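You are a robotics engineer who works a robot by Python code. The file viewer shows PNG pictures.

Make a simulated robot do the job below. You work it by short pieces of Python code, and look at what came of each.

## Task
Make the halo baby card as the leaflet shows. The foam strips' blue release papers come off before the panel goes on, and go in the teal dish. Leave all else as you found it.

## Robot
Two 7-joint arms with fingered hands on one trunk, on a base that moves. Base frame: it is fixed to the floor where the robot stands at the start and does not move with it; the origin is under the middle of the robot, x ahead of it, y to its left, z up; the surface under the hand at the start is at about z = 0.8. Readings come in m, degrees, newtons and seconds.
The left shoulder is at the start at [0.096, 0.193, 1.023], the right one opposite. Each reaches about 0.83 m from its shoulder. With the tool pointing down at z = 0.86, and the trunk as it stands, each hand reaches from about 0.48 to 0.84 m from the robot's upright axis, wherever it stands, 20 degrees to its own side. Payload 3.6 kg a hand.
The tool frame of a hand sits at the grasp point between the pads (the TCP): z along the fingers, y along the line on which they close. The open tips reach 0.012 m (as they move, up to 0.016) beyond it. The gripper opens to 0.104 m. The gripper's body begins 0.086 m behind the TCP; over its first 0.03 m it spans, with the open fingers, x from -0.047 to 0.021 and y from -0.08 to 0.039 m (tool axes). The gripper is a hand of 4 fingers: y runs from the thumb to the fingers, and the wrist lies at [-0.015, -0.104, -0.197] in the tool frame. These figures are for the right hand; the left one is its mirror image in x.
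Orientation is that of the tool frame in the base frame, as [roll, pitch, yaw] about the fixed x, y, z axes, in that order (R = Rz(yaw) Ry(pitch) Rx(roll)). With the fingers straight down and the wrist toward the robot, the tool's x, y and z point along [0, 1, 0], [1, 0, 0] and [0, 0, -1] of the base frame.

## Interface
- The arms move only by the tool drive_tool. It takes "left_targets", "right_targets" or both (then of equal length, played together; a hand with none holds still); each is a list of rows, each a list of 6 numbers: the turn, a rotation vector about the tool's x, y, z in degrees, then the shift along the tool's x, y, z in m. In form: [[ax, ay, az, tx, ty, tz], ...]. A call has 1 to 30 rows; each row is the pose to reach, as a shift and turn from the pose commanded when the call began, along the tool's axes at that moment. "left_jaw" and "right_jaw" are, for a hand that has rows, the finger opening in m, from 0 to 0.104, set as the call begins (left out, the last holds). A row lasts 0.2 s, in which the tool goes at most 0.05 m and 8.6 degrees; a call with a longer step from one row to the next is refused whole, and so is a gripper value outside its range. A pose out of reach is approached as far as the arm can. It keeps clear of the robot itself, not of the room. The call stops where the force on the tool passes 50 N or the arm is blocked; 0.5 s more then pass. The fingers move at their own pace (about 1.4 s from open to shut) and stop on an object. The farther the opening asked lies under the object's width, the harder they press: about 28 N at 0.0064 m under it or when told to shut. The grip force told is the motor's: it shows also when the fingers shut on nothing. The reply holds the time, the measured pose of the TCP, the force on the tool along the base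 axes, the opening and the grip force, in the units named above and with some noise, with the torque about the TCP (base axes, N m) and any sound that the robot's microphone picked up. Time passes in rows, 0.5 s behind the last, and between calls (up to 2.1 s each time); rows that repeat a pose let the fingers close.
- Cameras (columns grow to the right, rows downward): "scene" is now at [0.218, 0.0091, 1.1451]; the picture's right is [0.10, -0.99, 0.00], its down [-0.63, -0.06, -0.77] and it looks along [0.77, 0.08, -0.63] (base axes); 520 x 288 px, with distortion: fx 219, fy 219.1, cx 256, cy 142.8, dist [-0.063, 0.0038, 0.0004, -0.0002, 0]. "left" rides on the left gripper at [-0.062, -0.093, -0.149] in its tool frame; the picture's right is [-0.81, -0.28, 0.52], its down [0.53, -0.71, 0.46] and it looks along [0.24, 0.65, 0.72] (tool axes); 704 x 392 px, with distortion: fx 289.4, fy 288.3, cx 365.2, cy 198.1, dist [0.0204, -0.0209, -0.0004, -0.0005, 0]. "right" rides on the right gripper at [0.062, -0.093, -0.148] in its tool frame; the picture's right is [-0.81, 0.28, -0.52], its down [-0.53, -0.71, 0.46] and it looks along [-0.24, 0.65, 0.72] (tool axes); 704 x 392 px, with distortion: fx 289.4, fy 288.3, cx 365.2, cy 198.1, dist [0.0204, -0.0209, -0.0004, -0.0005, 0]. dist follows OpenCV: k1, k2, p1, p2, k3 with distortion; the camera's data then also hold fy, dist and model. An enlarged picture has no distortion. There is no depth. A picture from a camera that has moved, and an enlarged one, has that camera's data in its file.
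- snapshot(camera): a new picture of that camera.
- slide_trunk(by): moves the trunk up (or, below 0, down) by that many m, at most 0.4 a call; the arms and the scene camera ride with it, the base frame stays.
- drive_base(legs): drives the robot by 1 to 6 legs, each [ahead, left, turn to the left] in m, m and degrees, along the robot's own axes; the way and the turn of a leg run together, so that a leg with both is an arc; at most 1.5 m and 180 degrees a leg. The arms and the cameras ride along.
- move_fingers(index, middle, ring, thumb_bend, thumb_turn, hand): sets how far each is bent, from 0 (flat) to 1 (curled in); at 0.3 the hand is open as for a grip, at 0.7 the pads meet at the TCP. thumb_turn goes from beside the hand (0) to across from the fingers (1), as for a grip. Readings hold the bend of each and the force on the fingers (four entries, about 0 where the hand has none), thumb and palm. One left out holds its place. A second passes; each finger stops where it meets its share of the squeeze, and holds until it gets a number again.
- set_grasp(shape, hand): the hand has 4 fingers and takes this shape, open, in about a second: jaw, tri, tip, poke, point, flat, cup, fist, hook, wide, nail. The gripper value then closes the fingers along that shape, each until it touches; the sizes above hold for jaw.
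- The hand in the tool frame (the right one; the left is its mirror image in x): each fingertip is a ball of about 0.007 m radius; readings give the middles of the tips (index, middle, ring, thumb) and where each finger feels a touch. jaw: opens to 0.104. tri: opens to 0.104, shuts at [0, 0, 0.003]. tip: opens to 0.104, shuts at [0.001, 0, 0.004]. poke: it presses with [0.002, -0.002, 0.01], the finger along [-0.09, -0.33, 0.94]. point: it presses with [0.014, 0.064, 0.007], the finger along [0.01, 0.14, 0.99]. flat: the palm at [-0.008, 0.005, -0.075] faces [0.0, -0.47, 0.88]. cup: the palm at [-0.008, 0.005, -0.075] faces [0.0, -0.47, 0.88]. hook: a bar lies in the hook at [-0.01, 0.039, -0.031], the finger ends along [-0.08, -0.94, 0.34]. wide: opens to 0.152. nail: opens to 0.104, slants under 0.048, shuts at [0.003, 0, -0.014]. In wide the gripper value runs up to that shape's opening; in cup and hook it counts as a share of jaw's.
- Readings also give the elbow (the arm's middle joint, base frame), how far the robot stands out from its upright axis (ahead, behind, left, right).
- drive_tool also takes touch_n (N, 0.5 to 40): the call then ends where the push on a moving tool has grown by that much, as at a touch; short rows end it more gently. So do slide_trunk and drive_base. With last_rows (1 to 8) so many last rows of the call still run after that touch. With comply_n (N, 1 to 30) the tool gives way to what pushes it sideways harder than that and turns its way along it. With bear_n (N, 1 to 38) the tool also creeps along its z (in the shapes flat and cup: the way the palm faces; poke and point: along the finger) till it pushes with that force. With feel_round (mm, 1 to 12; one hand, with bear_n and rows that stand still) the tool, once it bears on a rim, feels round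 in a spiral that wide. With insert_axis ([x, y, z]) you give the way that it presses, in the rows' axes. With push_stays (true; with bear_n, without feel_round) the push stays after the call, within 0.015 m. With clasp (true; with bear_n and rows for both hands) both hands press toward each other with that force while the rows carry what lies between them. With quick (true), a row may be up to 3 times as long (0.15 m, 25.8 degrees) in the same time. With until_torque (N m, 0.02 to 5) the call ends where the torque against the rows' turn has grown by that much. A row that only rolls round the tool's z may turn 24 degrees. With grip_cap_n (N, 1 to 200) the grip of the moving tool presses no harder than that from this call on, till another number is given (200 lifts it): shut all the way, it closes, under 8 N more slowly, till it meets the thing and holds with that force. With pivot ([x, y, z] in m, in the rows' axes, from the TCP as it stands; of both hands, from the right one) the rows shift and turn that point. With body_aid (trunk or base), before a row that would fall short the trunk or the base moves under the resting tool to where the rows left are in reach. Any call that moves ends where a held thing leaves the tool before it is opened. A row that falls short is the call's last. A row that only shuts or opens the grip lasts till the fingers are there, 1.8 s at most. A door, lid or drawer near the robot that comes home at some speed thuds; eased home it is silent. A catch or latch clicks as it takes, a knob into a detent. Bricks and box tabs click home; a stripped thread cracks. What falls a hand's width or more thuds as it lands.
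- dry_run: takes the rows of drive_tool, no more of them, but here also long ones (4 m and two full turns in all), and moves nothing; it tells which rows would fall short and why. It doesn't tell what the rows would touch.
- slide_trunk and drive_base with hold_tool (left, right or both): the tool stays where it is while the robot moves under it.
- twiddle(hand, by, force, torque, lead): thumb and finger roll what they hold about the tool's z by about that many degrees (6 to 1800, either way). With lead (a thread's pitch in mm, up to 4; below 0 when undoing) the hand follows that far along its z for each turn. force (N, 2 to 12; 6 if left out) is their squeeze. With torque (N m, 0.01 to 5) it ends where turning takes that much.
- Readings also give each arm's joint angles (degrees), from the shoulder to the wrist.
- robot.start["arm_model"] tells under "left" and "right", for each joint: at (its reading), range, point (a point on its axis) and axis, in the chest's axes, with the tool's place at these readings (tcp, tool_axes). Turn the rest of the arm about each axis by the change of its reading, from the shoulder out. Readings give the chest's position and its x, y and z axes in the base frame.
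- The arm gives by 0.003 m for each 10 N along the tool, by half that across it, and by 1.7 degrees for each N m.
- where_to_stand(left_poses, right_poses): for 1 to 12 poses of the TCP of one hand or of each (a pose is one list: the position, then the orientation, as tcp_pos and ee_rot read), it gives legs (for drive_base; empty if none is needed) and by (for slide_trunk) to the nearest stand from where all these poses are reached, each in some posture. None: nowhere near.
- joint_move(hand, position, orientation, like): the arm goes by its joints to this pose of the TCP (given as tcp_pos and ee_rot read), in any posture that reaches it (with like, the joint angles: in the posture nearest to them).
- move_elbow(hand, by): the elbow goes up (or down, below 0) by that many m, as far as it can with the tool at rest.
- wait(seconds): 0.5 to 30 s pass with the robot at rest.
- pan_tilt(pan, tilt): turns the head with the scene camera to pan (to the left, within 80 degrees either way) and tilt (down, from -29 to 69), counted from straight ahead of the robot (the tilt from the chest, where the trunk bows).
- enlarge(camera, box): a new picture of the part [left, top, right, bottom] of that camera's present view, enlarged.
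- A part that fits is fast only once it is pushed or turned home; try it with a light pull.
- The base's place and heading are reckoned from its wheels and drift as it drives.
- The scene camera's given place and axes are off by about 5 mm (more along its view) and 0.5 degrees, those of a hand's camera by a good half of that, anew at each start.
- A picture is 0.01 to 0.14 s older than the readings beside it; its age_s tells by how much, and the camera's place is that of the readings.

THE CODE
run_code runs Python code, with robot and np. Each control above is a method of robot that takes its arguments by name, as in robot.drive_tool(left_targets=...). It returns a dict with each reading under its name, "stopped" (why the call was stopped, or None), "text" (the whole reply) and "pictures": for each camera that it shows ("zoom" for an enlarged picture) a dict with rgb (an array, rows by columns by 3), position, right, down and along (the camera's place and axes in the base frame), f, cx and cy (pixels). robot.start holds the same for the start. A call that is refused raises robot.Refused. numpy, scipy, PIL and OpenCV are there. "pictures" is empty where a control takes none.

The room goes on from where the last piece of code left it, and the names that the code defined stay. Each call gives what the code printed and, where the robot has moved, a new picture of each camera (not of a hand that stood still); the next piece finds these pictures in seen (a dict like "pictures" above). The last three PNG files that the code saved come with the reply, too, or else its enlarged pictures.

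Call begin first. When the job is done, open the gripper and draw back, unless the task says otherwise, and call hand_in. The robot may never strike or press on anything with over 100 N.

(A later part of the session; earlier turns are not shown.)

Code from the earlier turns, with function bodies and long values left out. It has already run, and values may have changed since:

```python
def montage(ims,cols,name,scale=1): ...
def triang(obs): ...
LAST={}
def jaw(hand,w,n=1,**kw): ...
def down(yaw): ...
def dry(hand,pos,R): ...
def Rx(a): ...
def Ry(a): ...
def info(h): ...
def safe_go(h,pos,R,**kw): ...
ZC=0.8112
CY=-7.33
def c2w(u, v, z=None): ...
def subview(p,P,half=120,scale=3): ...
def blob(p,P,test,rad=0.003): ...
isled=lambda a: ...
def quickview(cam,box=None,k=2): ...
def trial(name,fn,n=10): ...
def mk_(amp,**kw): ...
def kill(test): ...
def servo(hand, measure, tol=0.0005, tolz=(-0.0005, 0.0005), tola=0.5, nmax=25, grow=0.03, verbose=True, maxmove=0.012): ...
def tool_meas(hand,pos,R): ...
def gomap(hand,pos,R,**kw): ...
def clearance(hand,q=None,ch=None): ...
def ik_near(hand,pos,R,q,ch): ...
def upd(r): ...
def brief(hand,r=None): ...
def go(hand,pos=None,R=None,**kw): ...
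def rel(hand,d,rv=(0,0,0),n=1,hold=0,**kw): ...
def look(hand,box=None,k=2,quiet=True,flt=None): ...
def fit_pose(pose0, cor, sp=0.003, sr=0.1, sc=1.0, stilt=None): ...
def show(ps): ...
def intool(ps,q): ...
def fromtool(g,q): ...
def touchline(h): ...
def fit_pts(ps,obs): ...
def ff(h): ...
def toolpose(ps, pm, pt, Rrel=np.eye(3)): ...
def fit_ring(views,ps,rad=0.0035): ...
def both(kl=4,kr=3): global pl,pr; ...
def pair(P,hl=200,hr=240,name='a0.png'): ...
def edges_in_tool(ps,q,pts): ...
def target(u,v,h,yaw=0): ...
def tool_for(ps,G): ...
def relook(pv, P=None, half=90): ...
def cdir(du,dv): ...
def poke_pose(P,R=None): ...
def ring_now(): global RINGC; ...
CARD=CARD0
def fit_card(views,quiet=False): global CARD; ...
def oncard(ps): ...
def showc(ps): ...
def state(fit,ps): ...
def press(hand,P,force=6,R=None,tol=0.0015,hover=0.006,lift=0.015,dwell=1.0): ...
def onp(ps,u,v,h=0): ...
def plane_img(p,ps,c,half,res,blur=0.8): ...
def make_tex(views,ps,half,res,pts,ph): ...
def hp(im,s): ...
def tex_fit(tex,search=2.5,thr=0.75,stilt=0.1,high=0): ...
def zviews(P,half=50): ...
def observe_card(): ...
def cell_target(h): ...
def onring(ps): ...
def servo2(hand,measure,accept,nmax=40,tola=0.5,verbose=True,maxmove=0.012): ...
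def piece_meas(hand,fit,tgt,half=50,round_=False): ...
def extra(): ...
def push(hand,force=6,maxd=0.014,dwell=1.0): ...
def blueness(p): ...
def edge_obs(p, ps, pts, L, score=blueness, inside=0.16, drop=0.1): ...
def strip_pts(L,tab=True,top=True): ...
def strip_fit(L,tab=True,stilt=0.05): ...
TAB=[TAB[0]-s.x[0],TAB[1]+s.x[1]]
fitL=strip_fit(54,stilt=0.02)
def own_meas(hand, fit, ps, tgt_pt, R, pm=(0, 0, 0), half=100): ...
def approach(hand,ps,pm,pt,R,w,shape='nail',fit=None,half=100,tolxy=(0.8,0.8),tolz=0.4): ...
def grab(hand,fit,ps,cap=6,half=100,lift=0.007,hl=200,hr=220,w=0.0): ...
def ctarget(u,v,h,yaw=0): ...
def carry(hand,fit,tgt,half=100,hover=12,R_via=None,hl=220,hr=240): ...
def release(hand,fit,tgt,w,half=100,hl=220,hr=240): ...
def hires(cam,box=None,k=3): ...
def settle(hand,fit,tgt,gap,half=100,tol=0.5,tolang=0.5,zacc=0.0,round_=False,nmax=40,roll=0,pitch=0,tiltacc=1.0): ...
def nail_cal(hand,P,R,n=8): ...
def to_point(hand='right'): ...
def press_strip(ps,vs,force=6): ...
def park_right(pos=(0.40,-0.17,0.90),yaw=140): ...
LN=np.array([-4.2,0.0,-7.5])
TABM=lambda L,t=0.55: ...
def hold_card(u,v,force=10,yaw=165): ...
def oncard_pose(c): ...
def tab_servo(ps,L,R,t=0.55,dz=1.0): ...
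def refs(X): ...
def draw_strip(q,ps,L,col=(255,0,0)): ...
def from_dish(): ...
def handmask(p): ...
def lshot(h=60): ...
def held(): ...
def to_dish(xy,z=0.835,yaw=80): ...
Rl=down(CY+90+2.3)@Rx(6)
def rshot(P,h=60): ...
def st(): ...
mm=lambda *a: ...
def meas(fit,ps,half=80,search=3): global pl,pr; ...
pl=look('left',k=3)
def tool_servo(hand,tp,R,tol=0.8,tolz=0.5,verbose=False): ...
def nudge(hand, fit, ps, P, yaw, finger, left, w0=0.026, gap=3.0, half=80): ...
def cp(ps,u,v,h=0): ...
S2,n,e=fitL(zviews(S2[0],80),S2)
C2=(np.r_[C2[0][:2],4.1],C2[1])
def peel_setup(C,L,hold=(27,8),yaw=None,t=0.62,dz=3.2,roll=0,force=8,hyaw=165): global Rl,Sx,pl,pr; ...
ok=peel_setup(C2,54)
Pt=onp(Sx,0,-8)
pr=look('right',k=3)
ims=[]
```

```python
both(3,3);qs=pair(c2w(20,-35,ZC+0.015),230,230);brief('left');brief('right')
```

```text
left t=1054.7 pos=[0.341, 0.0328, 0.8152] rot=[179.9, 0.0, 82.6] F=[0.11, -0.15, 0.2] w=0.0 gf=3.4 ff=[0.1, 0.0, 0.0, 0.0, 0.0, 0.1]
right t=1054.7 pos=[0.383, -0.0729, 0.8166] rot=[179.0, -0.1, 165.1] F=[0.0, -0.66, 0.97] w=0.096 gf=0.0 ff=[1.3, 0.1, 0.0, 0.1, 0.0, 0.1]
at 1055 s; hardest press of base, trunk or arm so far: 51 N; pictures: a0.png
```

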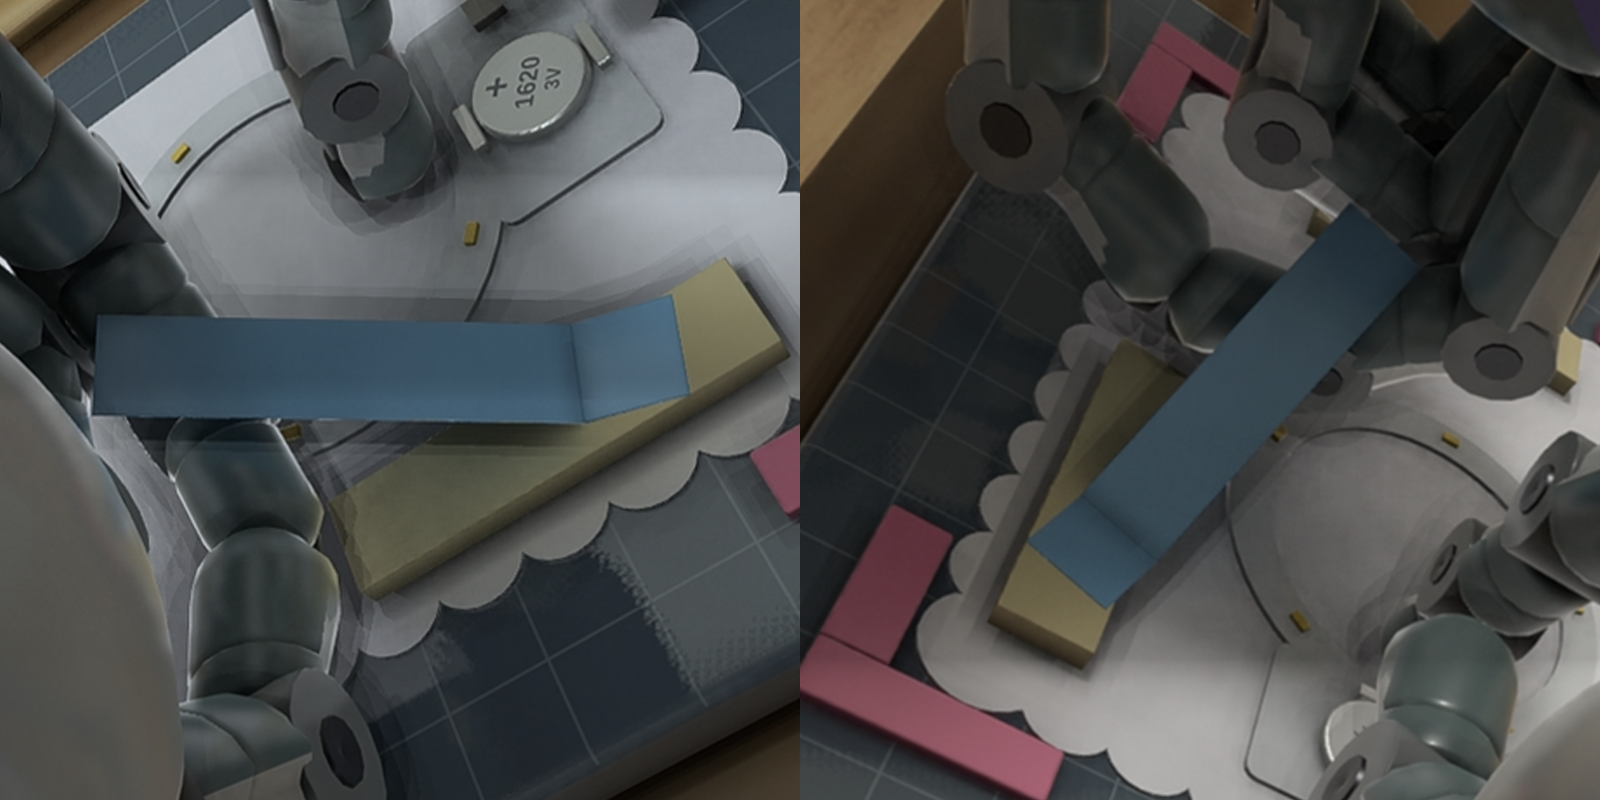

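```python
Lp=[(98,315),(93,415),(572,325),(584,421),(672,294),(689,393)];Rp_=[(619,265),(551,205),(358,559),(287,494),(307,608),(229,545)]
M=[mm(6.35,27,0),mm(-6.35,27,0),mm(6.35,-27,0),mm(-6.35,-27,0),mm(6.35,-27-TAB[0],TAB[1]),mm(-6.35,-27-TAB[0],TAB[1])]
def w2card(X): return CARD[1].T@(X-CARD[0])*1000
for a,b in zip(Lp,Rp_):
    X,r=triang([(qs[0],np.array(a,float)),(qs[1],np.array(b,float))]);print(w2card(X).round(1),round(r[0]*1000,2))
Pp,e=fit_pts(ctarget(15,-30,15,70),[(qs[0],m_,a) for m_,a in zip(M,Lp)]+[(qs[1],m_,a) for m_,a in zip(M,Rp_)]);print(showc(Pp),np.abs(e).max())
c,Rq=pl['tcp'];print([ (Rq.T@(Pp[0]+Pp[1]@m_-c)*1000).round(1) for m_ in M]);touchline('left')
montage(qs,2,'a0.png',0.3)
```

```text
[ -2.9 -17.9  35.4] 0.03
[ -7.3 -29.2  34.6] 0.05
[ 39.  -31.4   4.4] 0.27
[ 34.9 -42.9   4.4] 0.41
[ 50.3 -35.    4.3] 0.17
[ 46.3 -46.5   3.5] 0.1
on card [ 15.65 -30.08  19.19] yaw 71.80 tilt [-1.6 34.1] 6.639006008135425
[array([ -2.8,  24.5, -33.8]), array([  0.9,  12.4, -34.2]), array([-45.3,  10.6,  -3.6]), array([-41.6,  -1.6,  -3.9]), array([-56.9,   7. ,  -3. ]), array([-53.2,  -5.1,  -3.4])]
['left_fingertips: [[-0.0035, 0.004, -0.0138], [0.0085, -0.0041, -0.0522], [0.0246, -0.005, -0.0611], [-0.0017, -0.0085, -0.0155]]']
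at 1055 s; hardest press of base, trunk or arm so far: 51 N; pictures: a0.png
```

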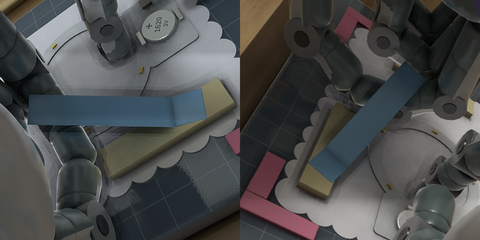

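```python
ims=[];Pt=c2w(20,-35,ZC+0.012)
for k in range(4):
    rel('left',cdir(-6,0),n=5,hold=1);rshot(Pt,85)
rel('left',cdir(-25,0),n=8);rshot(Pt,85)
rel('left',cdir(-10,0)+[0,0,0.04],n=6);rshot(Pt,85);montage(ims,2,'a0.png')
```

```text
at 1064 s; hardest press of base, trunk or arm so far: 51 N; pictures: scene, left, a0.png
```

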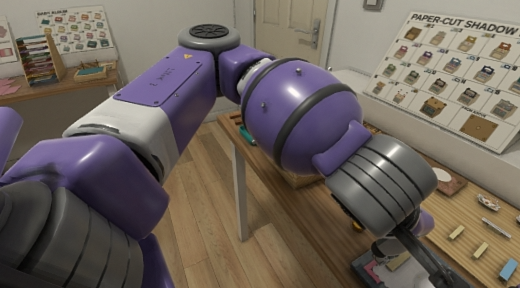

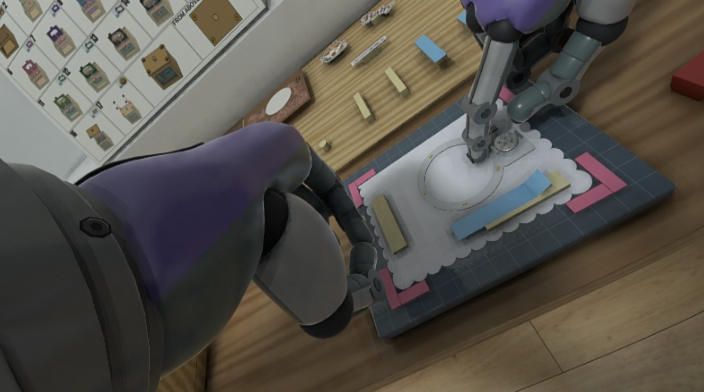

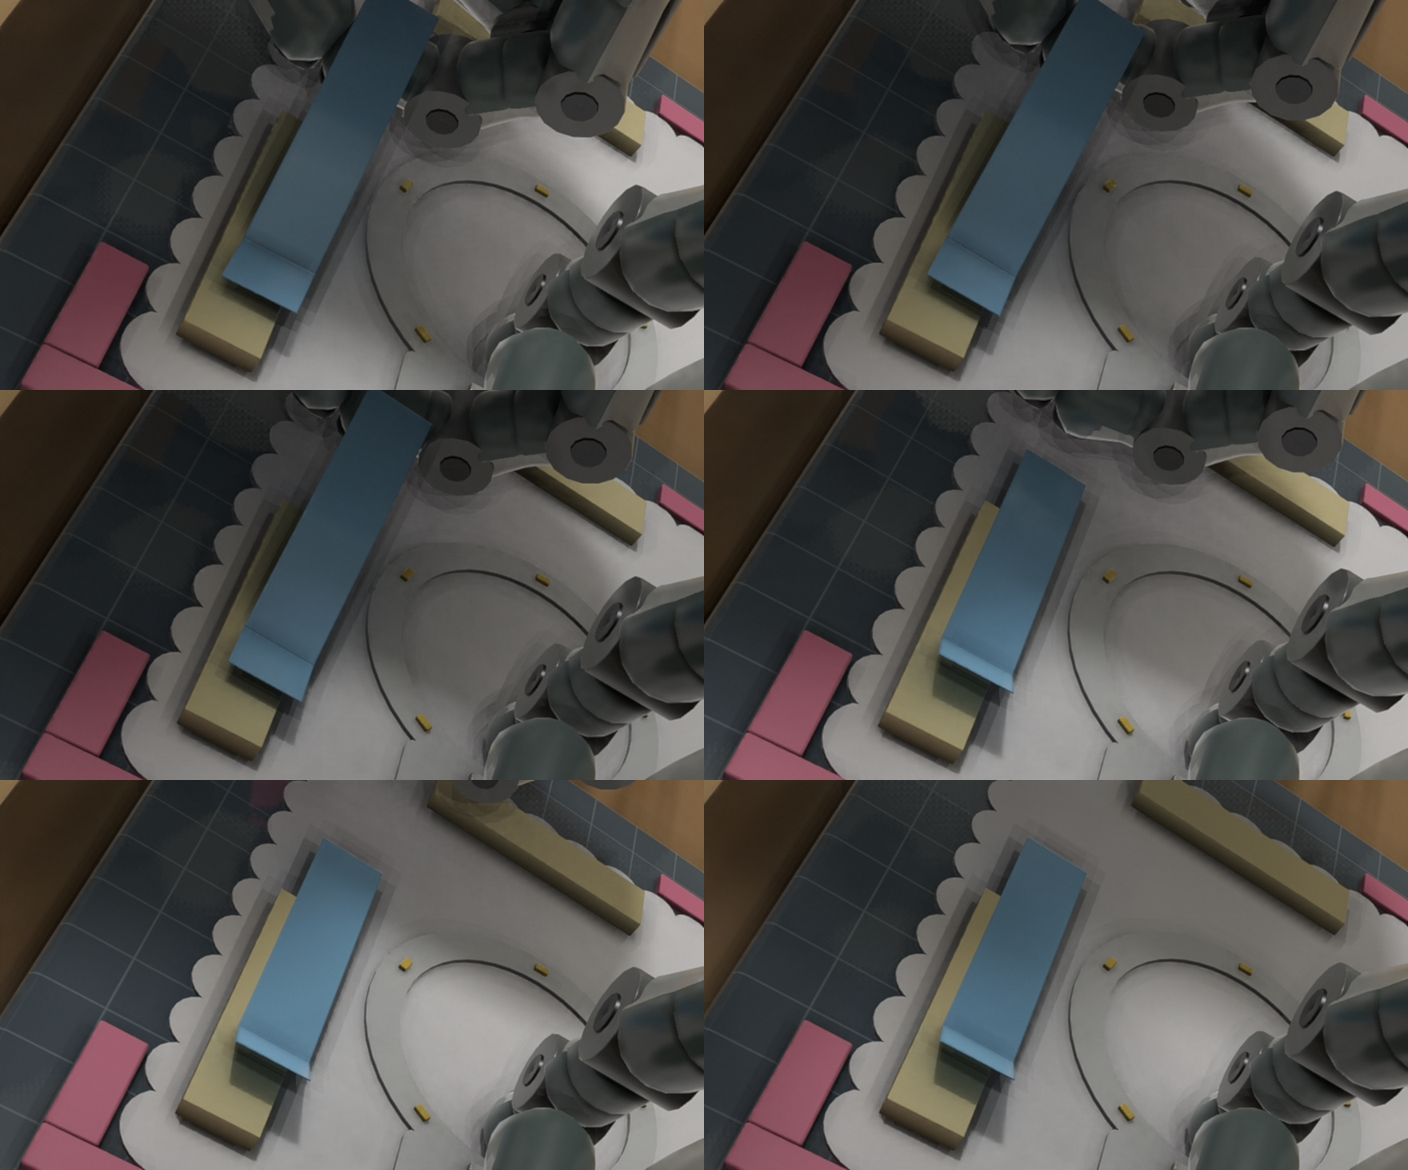

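```python
rel('right',[0,0,0.012],n=3);rel('right',[0.015,-0.015,0.03],n=4);safe_go('right',[0.40,-0.085,0.86],down(155))
jaw('left',0.016,4,grip_cap_n=3)
both(3,3);fit_card([pl,pr])
Pp=ctarget(17,-37,4.2,90)
for s_ in (4,2): Pp,n,e=fitL(zviews(Pp[0],80),Pp,s_);print(showc(Pp),n,e)
qs=[subview(p,Pp[0],h,400/h) for p,h in ((pl,200),(pr,200))]
for q in qs: draw_strip(q,Pp,54)
montage(qs,2,'a0.png');print(cp(Pp,0,27),cp(Pp,0,-27))
```

```text
card pos [0.3805 0.0222 0.8111] card [-0.22  0.49] z-card -0.07 yaw-card 0.03 tilt [-0.  0.] 47 0.16
on card [ 11.88 -37.67   4.04] yaw 89.92 tilt [ 1.5 -0.3] 144 0.4141305367824405
on card [ 11.88 -37.67   4.04] yaw 89.90 tilt [ 1.4 -0.3] 143 0.3975513160171602
[-15.1235 -37.6213   3.8692] [ 38.8754 -37.7154   4.2023]
at 1069 s; hardest press of base, trunk or arm so far: 51 N; pictures: scene, right, left, a0.png
```

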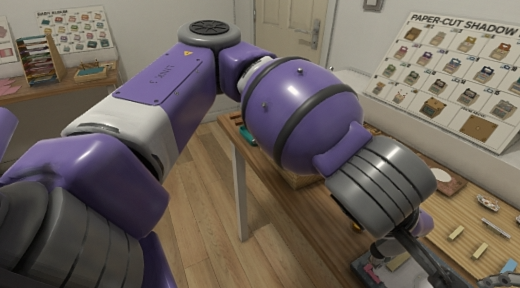

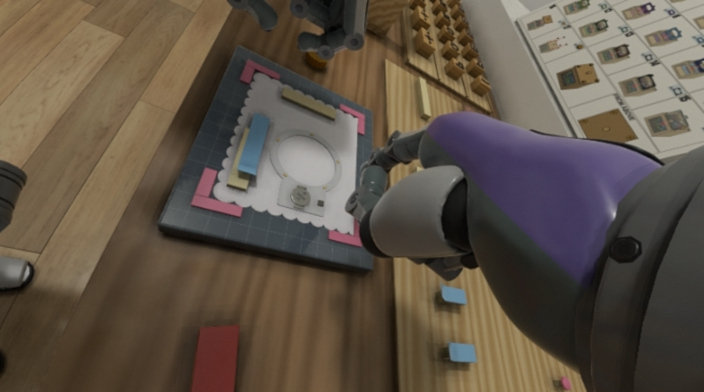

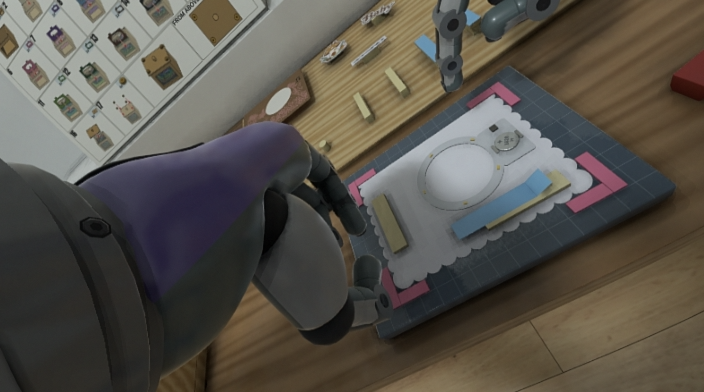

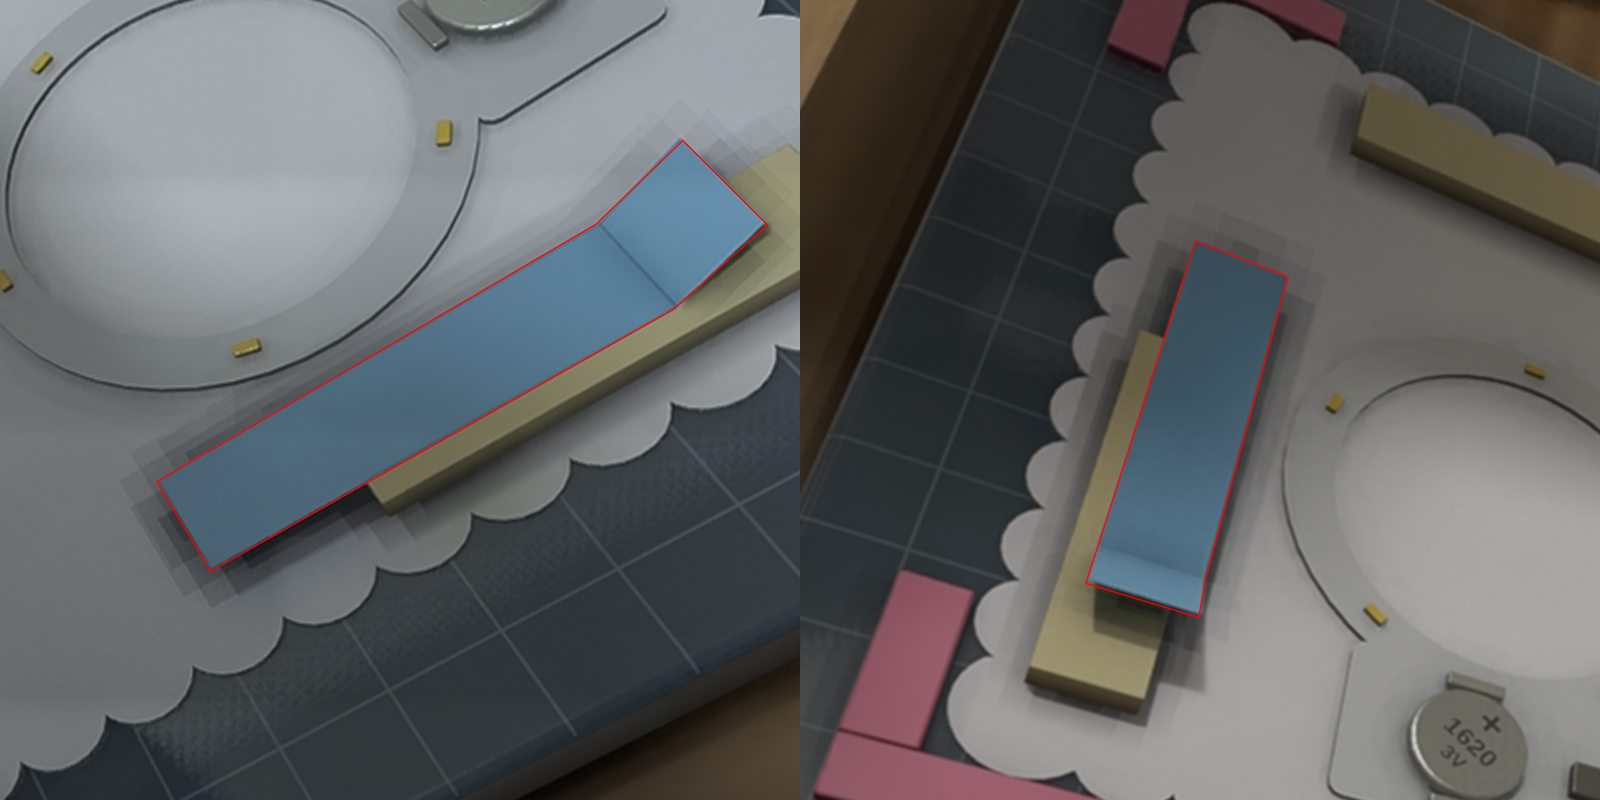

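```python
Rl=down(CY+90)
tp=onp(Pp,0,18,-3.0)-Rl@LN/1000
gomap('left',tp+[0,0,0.03],Rl);ok=tool_servo('left',tp,Rl,tol=0.7,tolz=0.35,verbose=True)
ims=[];Pt=onp(Pp,0,5);pr=look('right',k=3);lshot(90);rshot(Pt,80)
if ok:
    jaw('left',0.0,12,grip_cap_n=2.5);st();lshot(90);rshot(Pt,80)
    rel('left',[0,0,0.005],n=5,hold=2);st();upd(robot.wait(seconds=12));st();lshot(90);rshot(Pt,80)
montage(ims,2,'a0.png')
```

```text
0 [-0.02  0.08  1.97] [-0.06 -0.09 -0.13] [0.1 0. ] 0.3
   1 [ 0.73 -0.43  0.4 ] [-0.07 -0.05 -0.14] [0.1 0. ] 1.0
   2 [-0.5  -0.87  0.03] [-0.06 -0.09 -0.11] [0.  0.1] 0.1
   3 [-0.18 -0.05 -0.03] [-0.03 -0.15 -0.1 ] [0. 0.] 0.3
servo ok after 3 [-0.18 -0.05 -0.03] [-0.03 -0.15 -0.1 ]
1077.1 [0.3439, 0.0361, 0.8076] 0.0001 [0.1 0. ] [0.7, -0.2, 0.2] [] None []
1078.4 [0.3453, 0.0362, 0.8095] 0.0001 [0.1 0. ] [0.2, 0.7, 0.6] [] stopped in row 5 (left hand): the held thing left the tool; the commanded pose is now the measured one []
1090.4 [0.3452, 0.0362, 0.8094] 0.0001 [0. 0.] [0.4, 0.6, 0.1] [] None []
at 1090 s; hardest press of base, trunk or arm so far: 51 N; pictures: scene, left, a0.png
```

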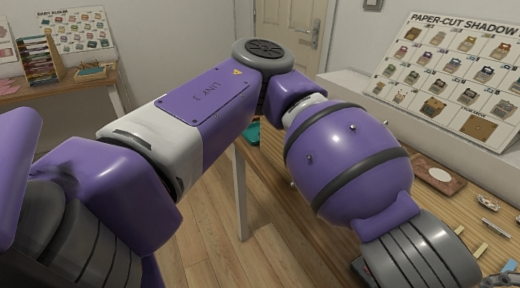

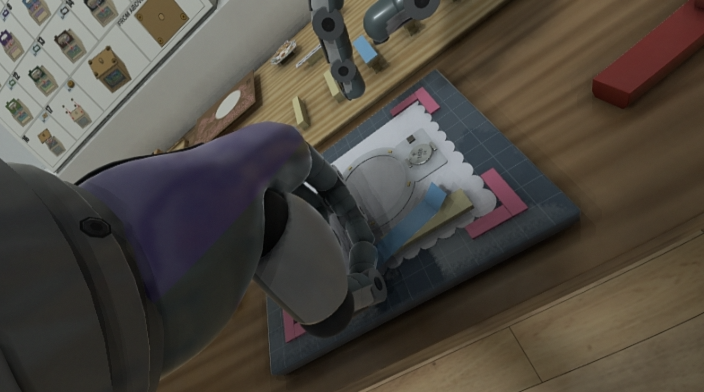

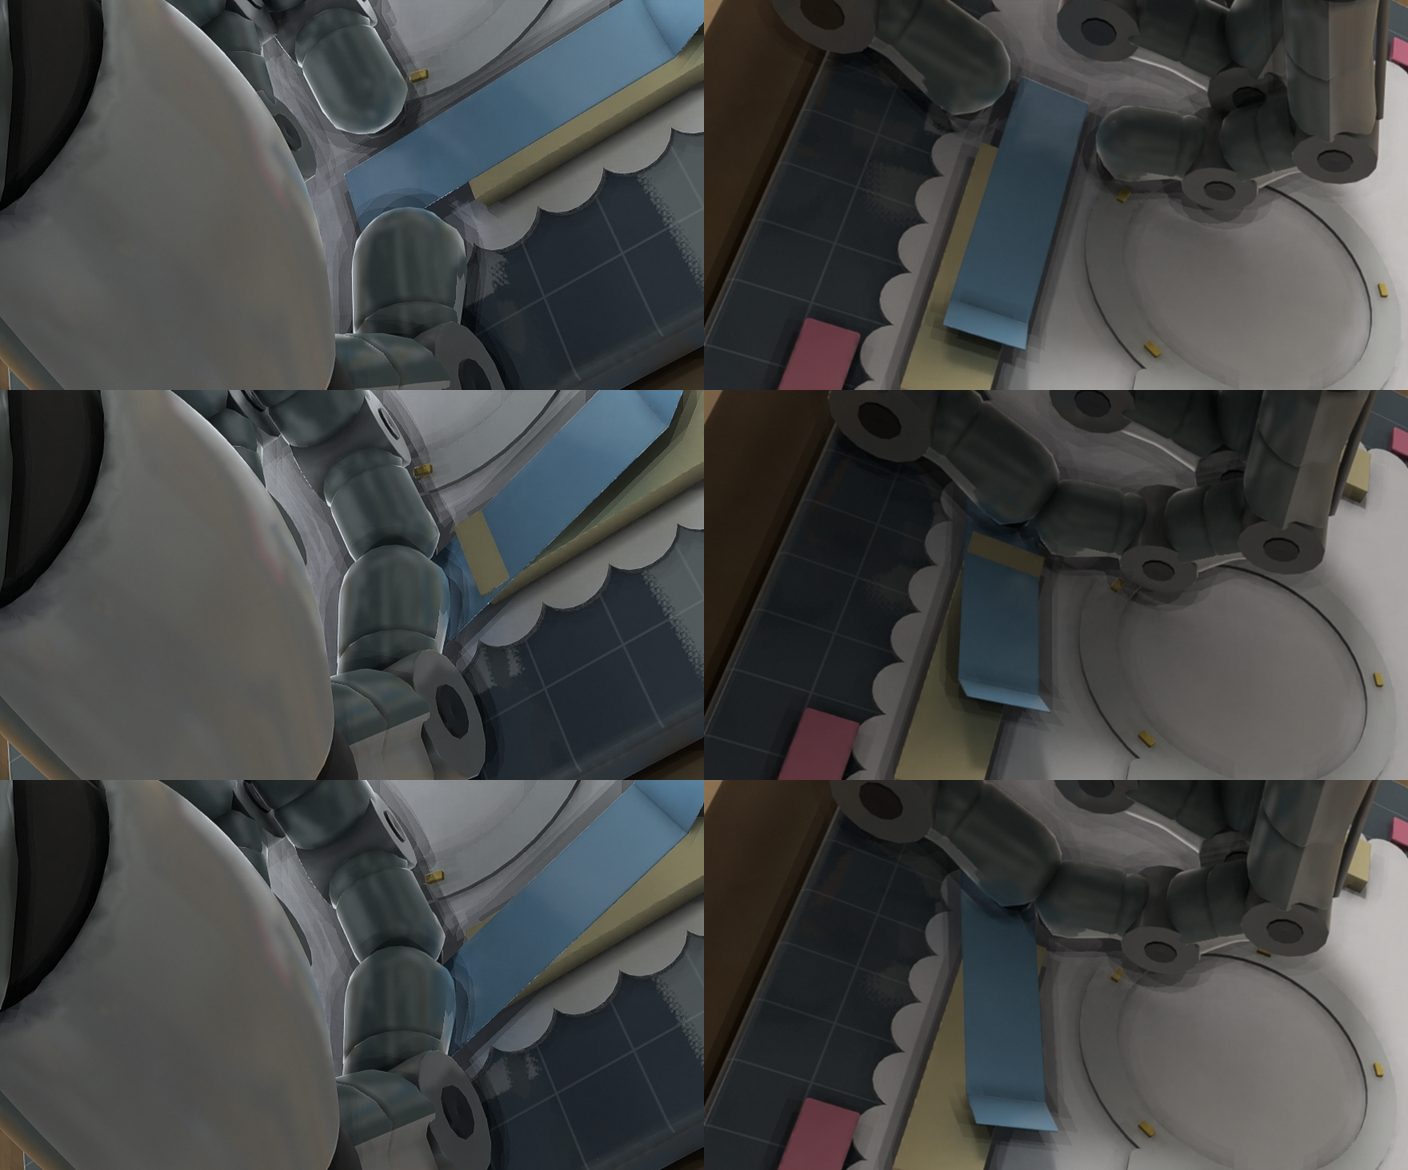

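```python
jaw('left',0.016,6);rel('left',[0,0,0.012],n=4);rel('left',cdir(-25,0)+[0,0,0.03],n=6)
both(3,3);fit_card([pl,pr])
qs=pair(c2w(15,-35,ZC+0.004),200,200)
```

```text
card pos [0.3795 0.022  0.8111] card [ 0.13 -0.49] z-card -0.06 yaw-card 0.03 tilt [-0.  0.] 32 0.1
at 1095 s; hardest press of base, trunk or arm so far: 51 N; pictures: scene, left, a0.png
```

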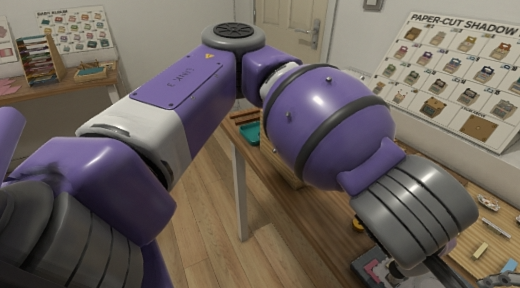

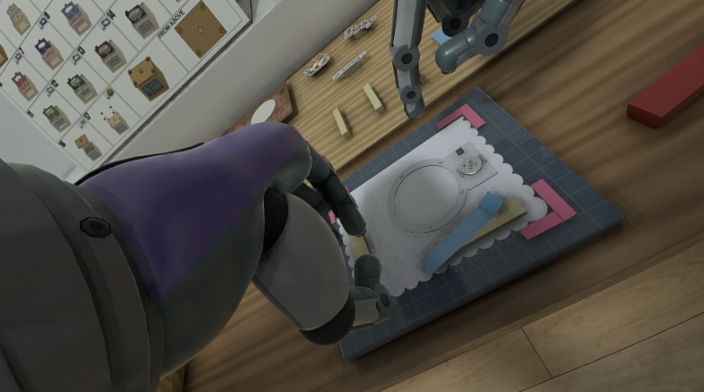

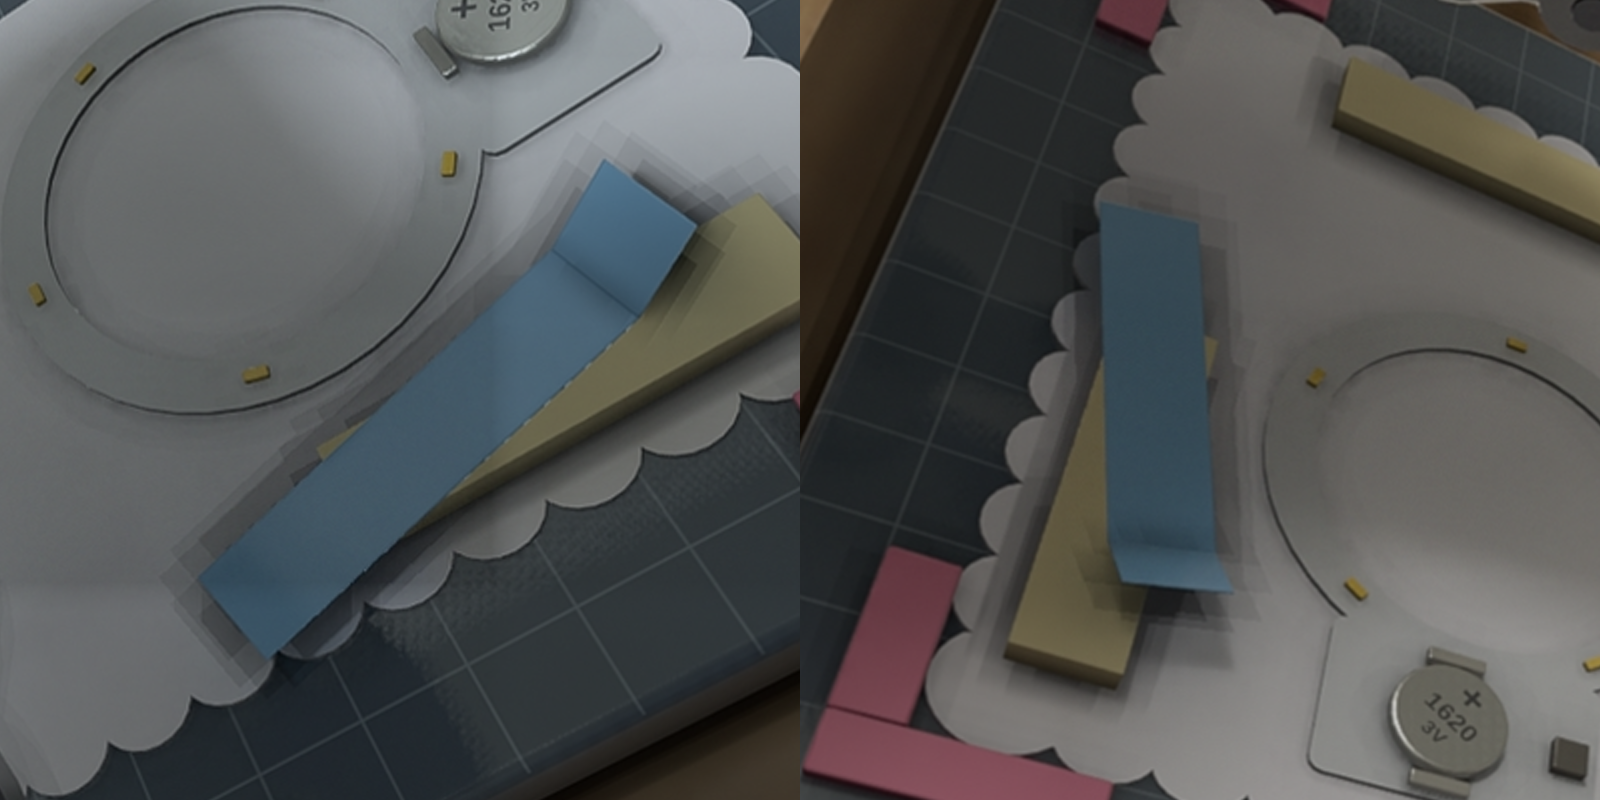

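```python
Lp=[(201,578),(271,659),(555,249),(639,317),(603,160),(697,228)];Rp_=[(398,223),(301,203),(413,552),(309,542),(433,593),(322,581)]
Pp,e=fit_pts(ctarget(12,-39,4.1,105),[(qs[0],m_,a) for m_,a in zip(M,Lp)]+[(qs[1],m_,a) for m_,a in zip(M,Rp_)]);print(showc(Pp),np.abs(e).max())
Pp,n,e=fitL(zviews(Pp[0],80),Pp,1.2);print(showc(Pp),n,e)
yw=oncard(Pp)[1]
safe_go('right',[0.43,-0.11,0.865],down(165))
Rl=down(CY+yw)@Ry(-22)
Ptab=onp(Pp,*TABM(54,0.7));print(w2card(Ptab))
tp=Ptab-Rl@((LN+[0,0,-2.9])/1000)
print(dry('left',tp+[0,0,0.03],Rl).split('\n')[0])
gomap('left',tp+[0,0,0.03],Rl);info('left');ok=tool_servo('left',tp,Rl,tol=0.6,tolz=0.35,verbose=True)
ims=[];Pt=onp(Pp,0,-15);pr=look('right',k=3);lshot(70);rshot(Pt,70);montage(ims,2,'a0.png');st()
```

```text
on card [ 12.94 -40.66   4.11] yaw 103.56 tilt [-2.6 -1.3] 6.180051269923126
on card [ 12.68 -40.7    4.16] yaw 104.10 tilt [ 1.6 -0.5] 136 0.3712474185695366
[ 45.8937 -32.4835   8.8798]
every row is in reach
left t=1097.5 pos=[0.3431, -0.0243, 0.8416] rot=[179.8, 22.0, 96.6] F=[0.0, 0.3, -1.4] w=0.016 gf=0.0 ff=[0.0, 0.0, 0.0, 0.0, 0.1, 0.0]
   err [ 0.0021 -0.0039  0.0008]
left [127.9, 31.6, -100.9, 138.1, 41.8, -81.9, 126.9] elbow [0.2815, 0.3302, 1.0618] chest [-0.0148, -0.0013, 1.0644]
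   0 [0.84 0.17 1.7 ] [-0.28  0.23 -0.09] [0.1 0. ] -0.3
   1 [-0.65 -0.25  1.45] [-0.29  0.19 -0.09] [0. 0.] -0.9
   2 [-0.65 -0.27  0.36] [-0.32  0.2  -0.1 ] [0.  0.1] 0.2
   3 [-0.56 -0.27 -0.85] [-0.24  0.21 -0.1 ] [0.1 0. ] 1.1
localize: only 0 matches
   4 [-1.09  2.79  0.44] [-0.4   0.18 -0.17] [0.  0.1] -0.7
   5 [ 0.34 -1.46  0.11] [-0.25  0.21 -0.09] [0. 0.] 0.0
   6 [-0.25 -0.06 -0.27] [-0.25  0.24 -0.09] [0. 0.] -0.1
servo ok after 6 [-0.25 -0.06 -0.27] [-0.25  0.24 -0.09]
1103.6 [0.3422, -0.0192, 0.8102] 0.016 [0. 0.] [-0.2, 0.0, -0.1] [] None []
at 1104 s; hardest press of base, trunk or arm so far: 51 N; pictures: scene, right, left, a0.png
```

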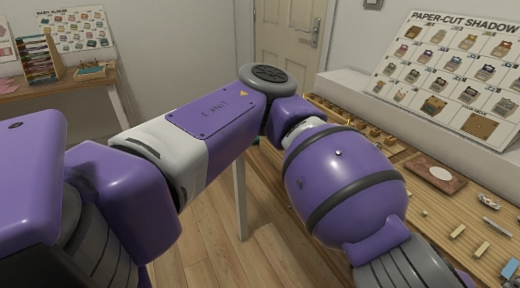

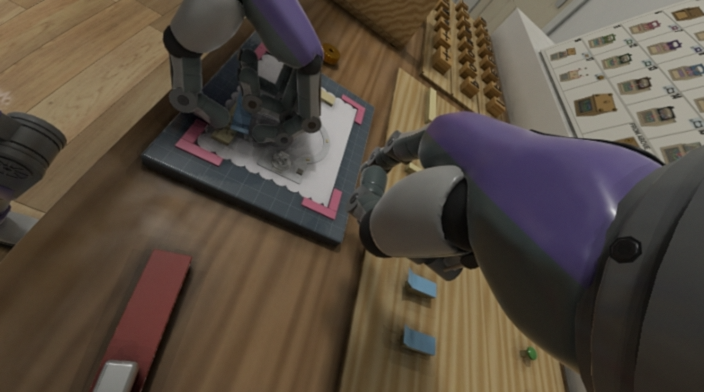

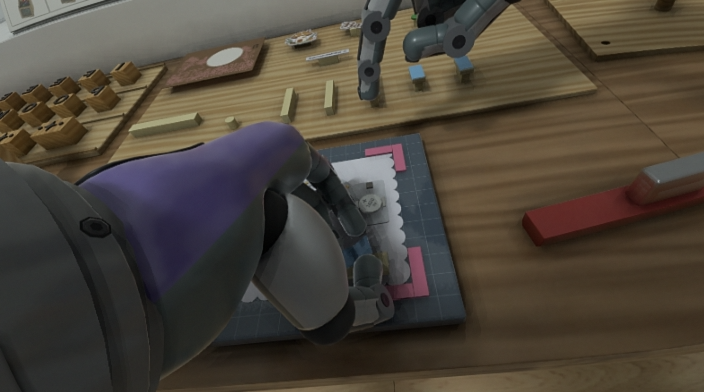

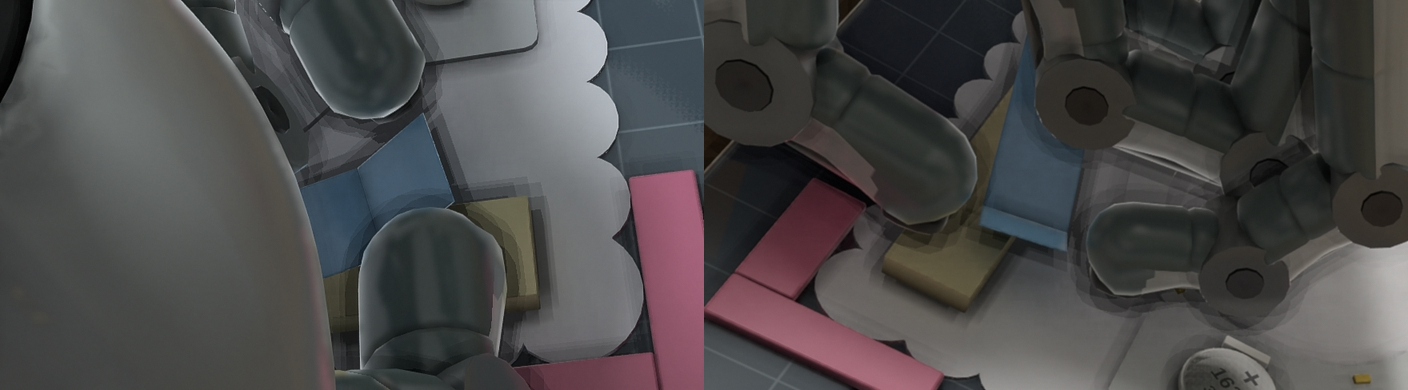

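```python
ims=[]
def soft_close(hand,ws,fmin=0.6,cap=3,shots=None):
    for w in ws:
        jaw(hand,w,6,grip_cap_n=cap);f=ff(hand)[[0,4]]
        print(round(w,4),LAST[hand+'_grip_width'],f,[l[len(hand)+7:] for l in LAST['text'].split('\n') if l.startswith(hand+'_touch')],LAST['stopped'])
        if shots: shots()
        if f.min()>=fmin: return w
    return None
def sh(): lshot(70);rshot(Pt,70)
w=soft_close('left',[0.012,0.0095,0.0085],shots=sh)
montage(ims,2,'a0.png')
```

```text
0.012 0.0127 [0. 0.] [] None
0.0095 0.0097 [0. 0.] [] None
0.0085 0.009 [0.1 0. ] [] None
at 1108 s; hardest press of base, trunk or arm so far: 51 N; pictures: scene, left, a0.png
```

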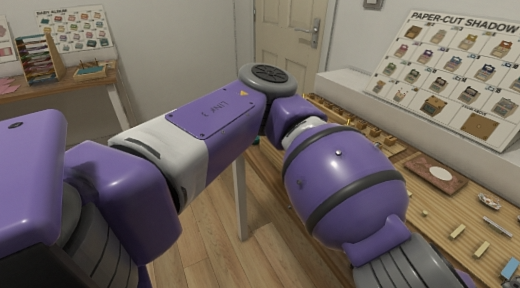

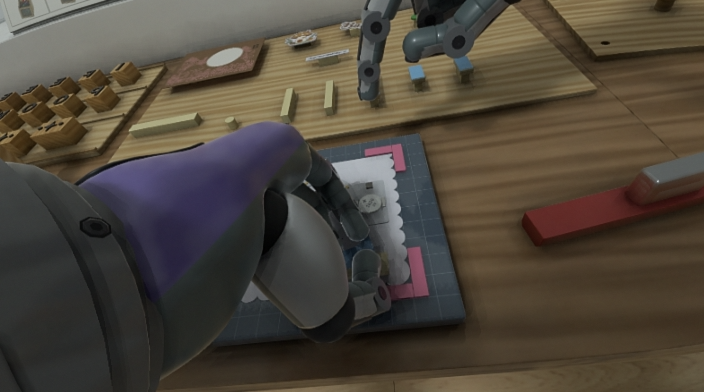

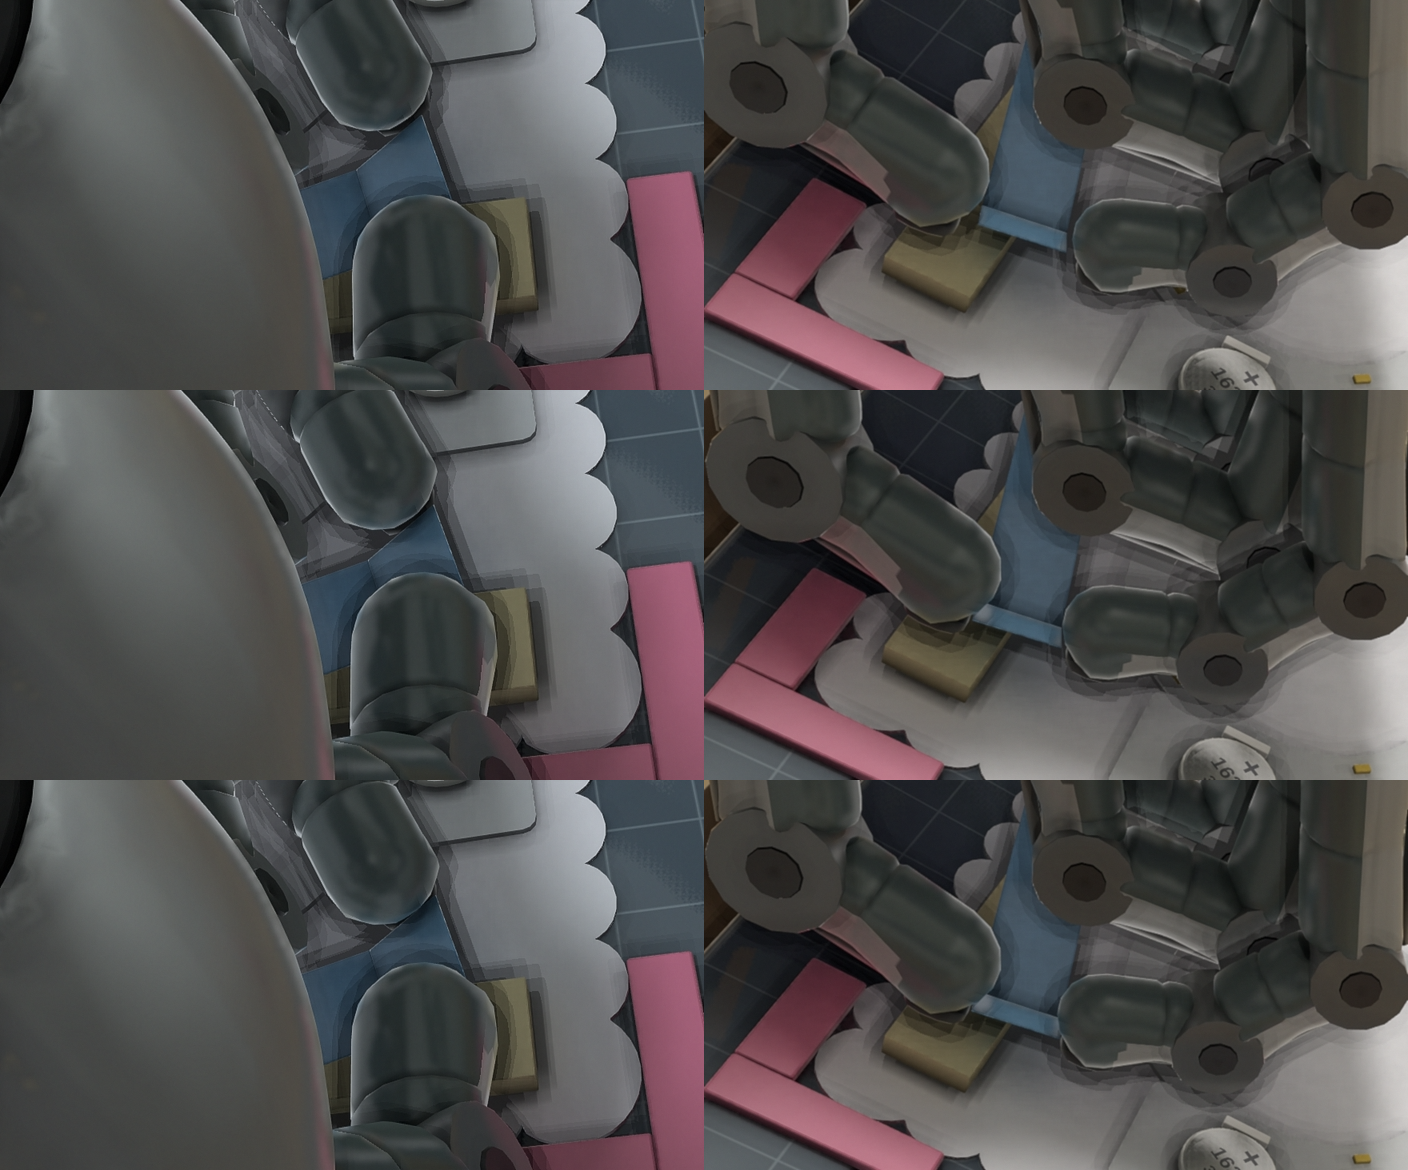

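```python
ims=[]
w=soft_close('left',[0.0075,0.0068,0.006],shots=sh,fmin=0.7)
montage(ims,2,'a0.png')
```

```text
0.0075 0.0088 [0.1 0. ] [] None
0.0068 0.0067 [1. 5.] [' [[-0.0004, 0.0042, -0.0082], -, -, [-0.0032, -0.0086, -0.0079]]'] None
at 1111 s; hardest press of base, trunk or arm so far: 51 N; pictures: scene, a0.png
```

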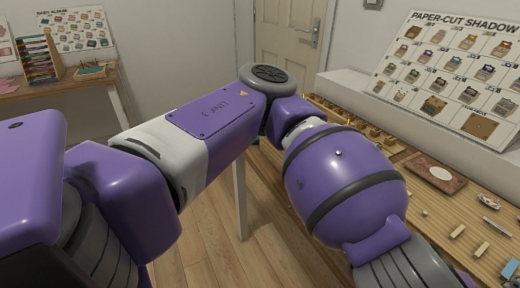

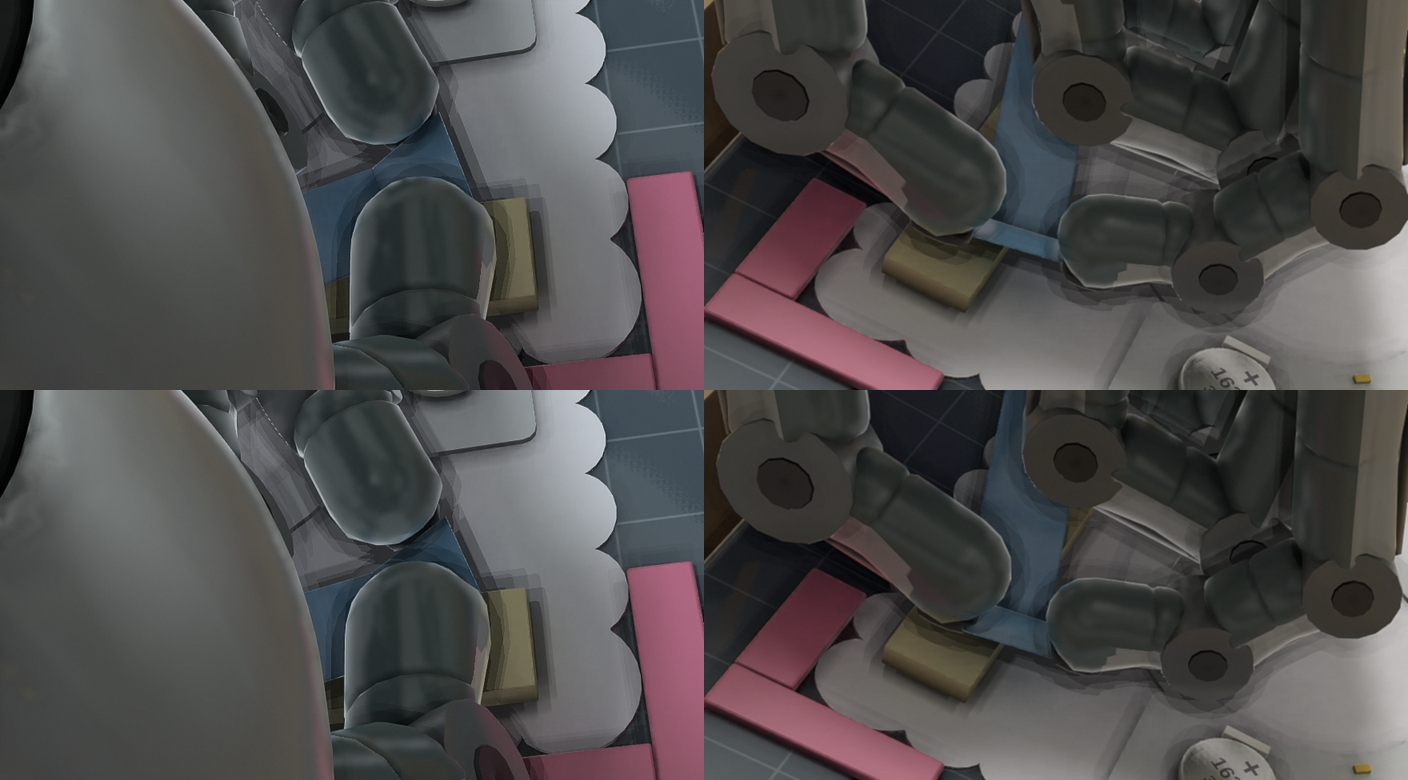

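```python
ims=[]
def sh(): lshot(70);rshot(Pt,110)
st();rel('left',[0,0,0.005],n=5,hold=2);st();sh()
upd(robot.wait(seconds=10));st()
rel('left',[0.01,0.02,0.006],n=2);st();rel('left',[-0.005,-0.015,0.0],n=1);st();sh()
upd(robot.wait(seconds=10));st();sh()
montage(ims,2,'a0.png')
```

```text
1111.3 [0.3422, -0.0193, 0.8104] 0.0067 [1. 5.] [0.5, -0.1, -0.7] [' [[-0.0004, 0.0042, -0.0082], -, -, [-0.0032, -0.0086, -0.0079]]'] None []
1112.5 [0.3431, -0.0196, 0.813] 0.0076 [0.  3.8] [-1.0, 0.3, 0.1] [' [-, -, -, [-0.0028, -0.0085, -0.0089]]'] stopped in row 4 (left hand): the held thing left the tool; the commanded pose is now the measured one []
1122.5 [0.3431, -0.0197, 0.813] 0.0082 [0.1 0. ] [-0.1, -0.4, -0.6] [] None []
1123.3 [0.3513, -0.0017, 0.8195] 0.0082 [0.  0.1] [0.5, 0.1, 0.3] [] None []
1123.9 [0.3467, -0.0151, 0.8204] 0.0082 [0. 0.] [-0.1, 0.8, 0.7] [] None []
1134.0 [0.3475, -0.0153, 0.82] 0.0082 [0.1 0.1] [0.6, 0.4, -1.0] [] None []
at 1134 s; hardest press of base, trunk or arm so far: 51 N; pictures: scene, left, a0.png
```

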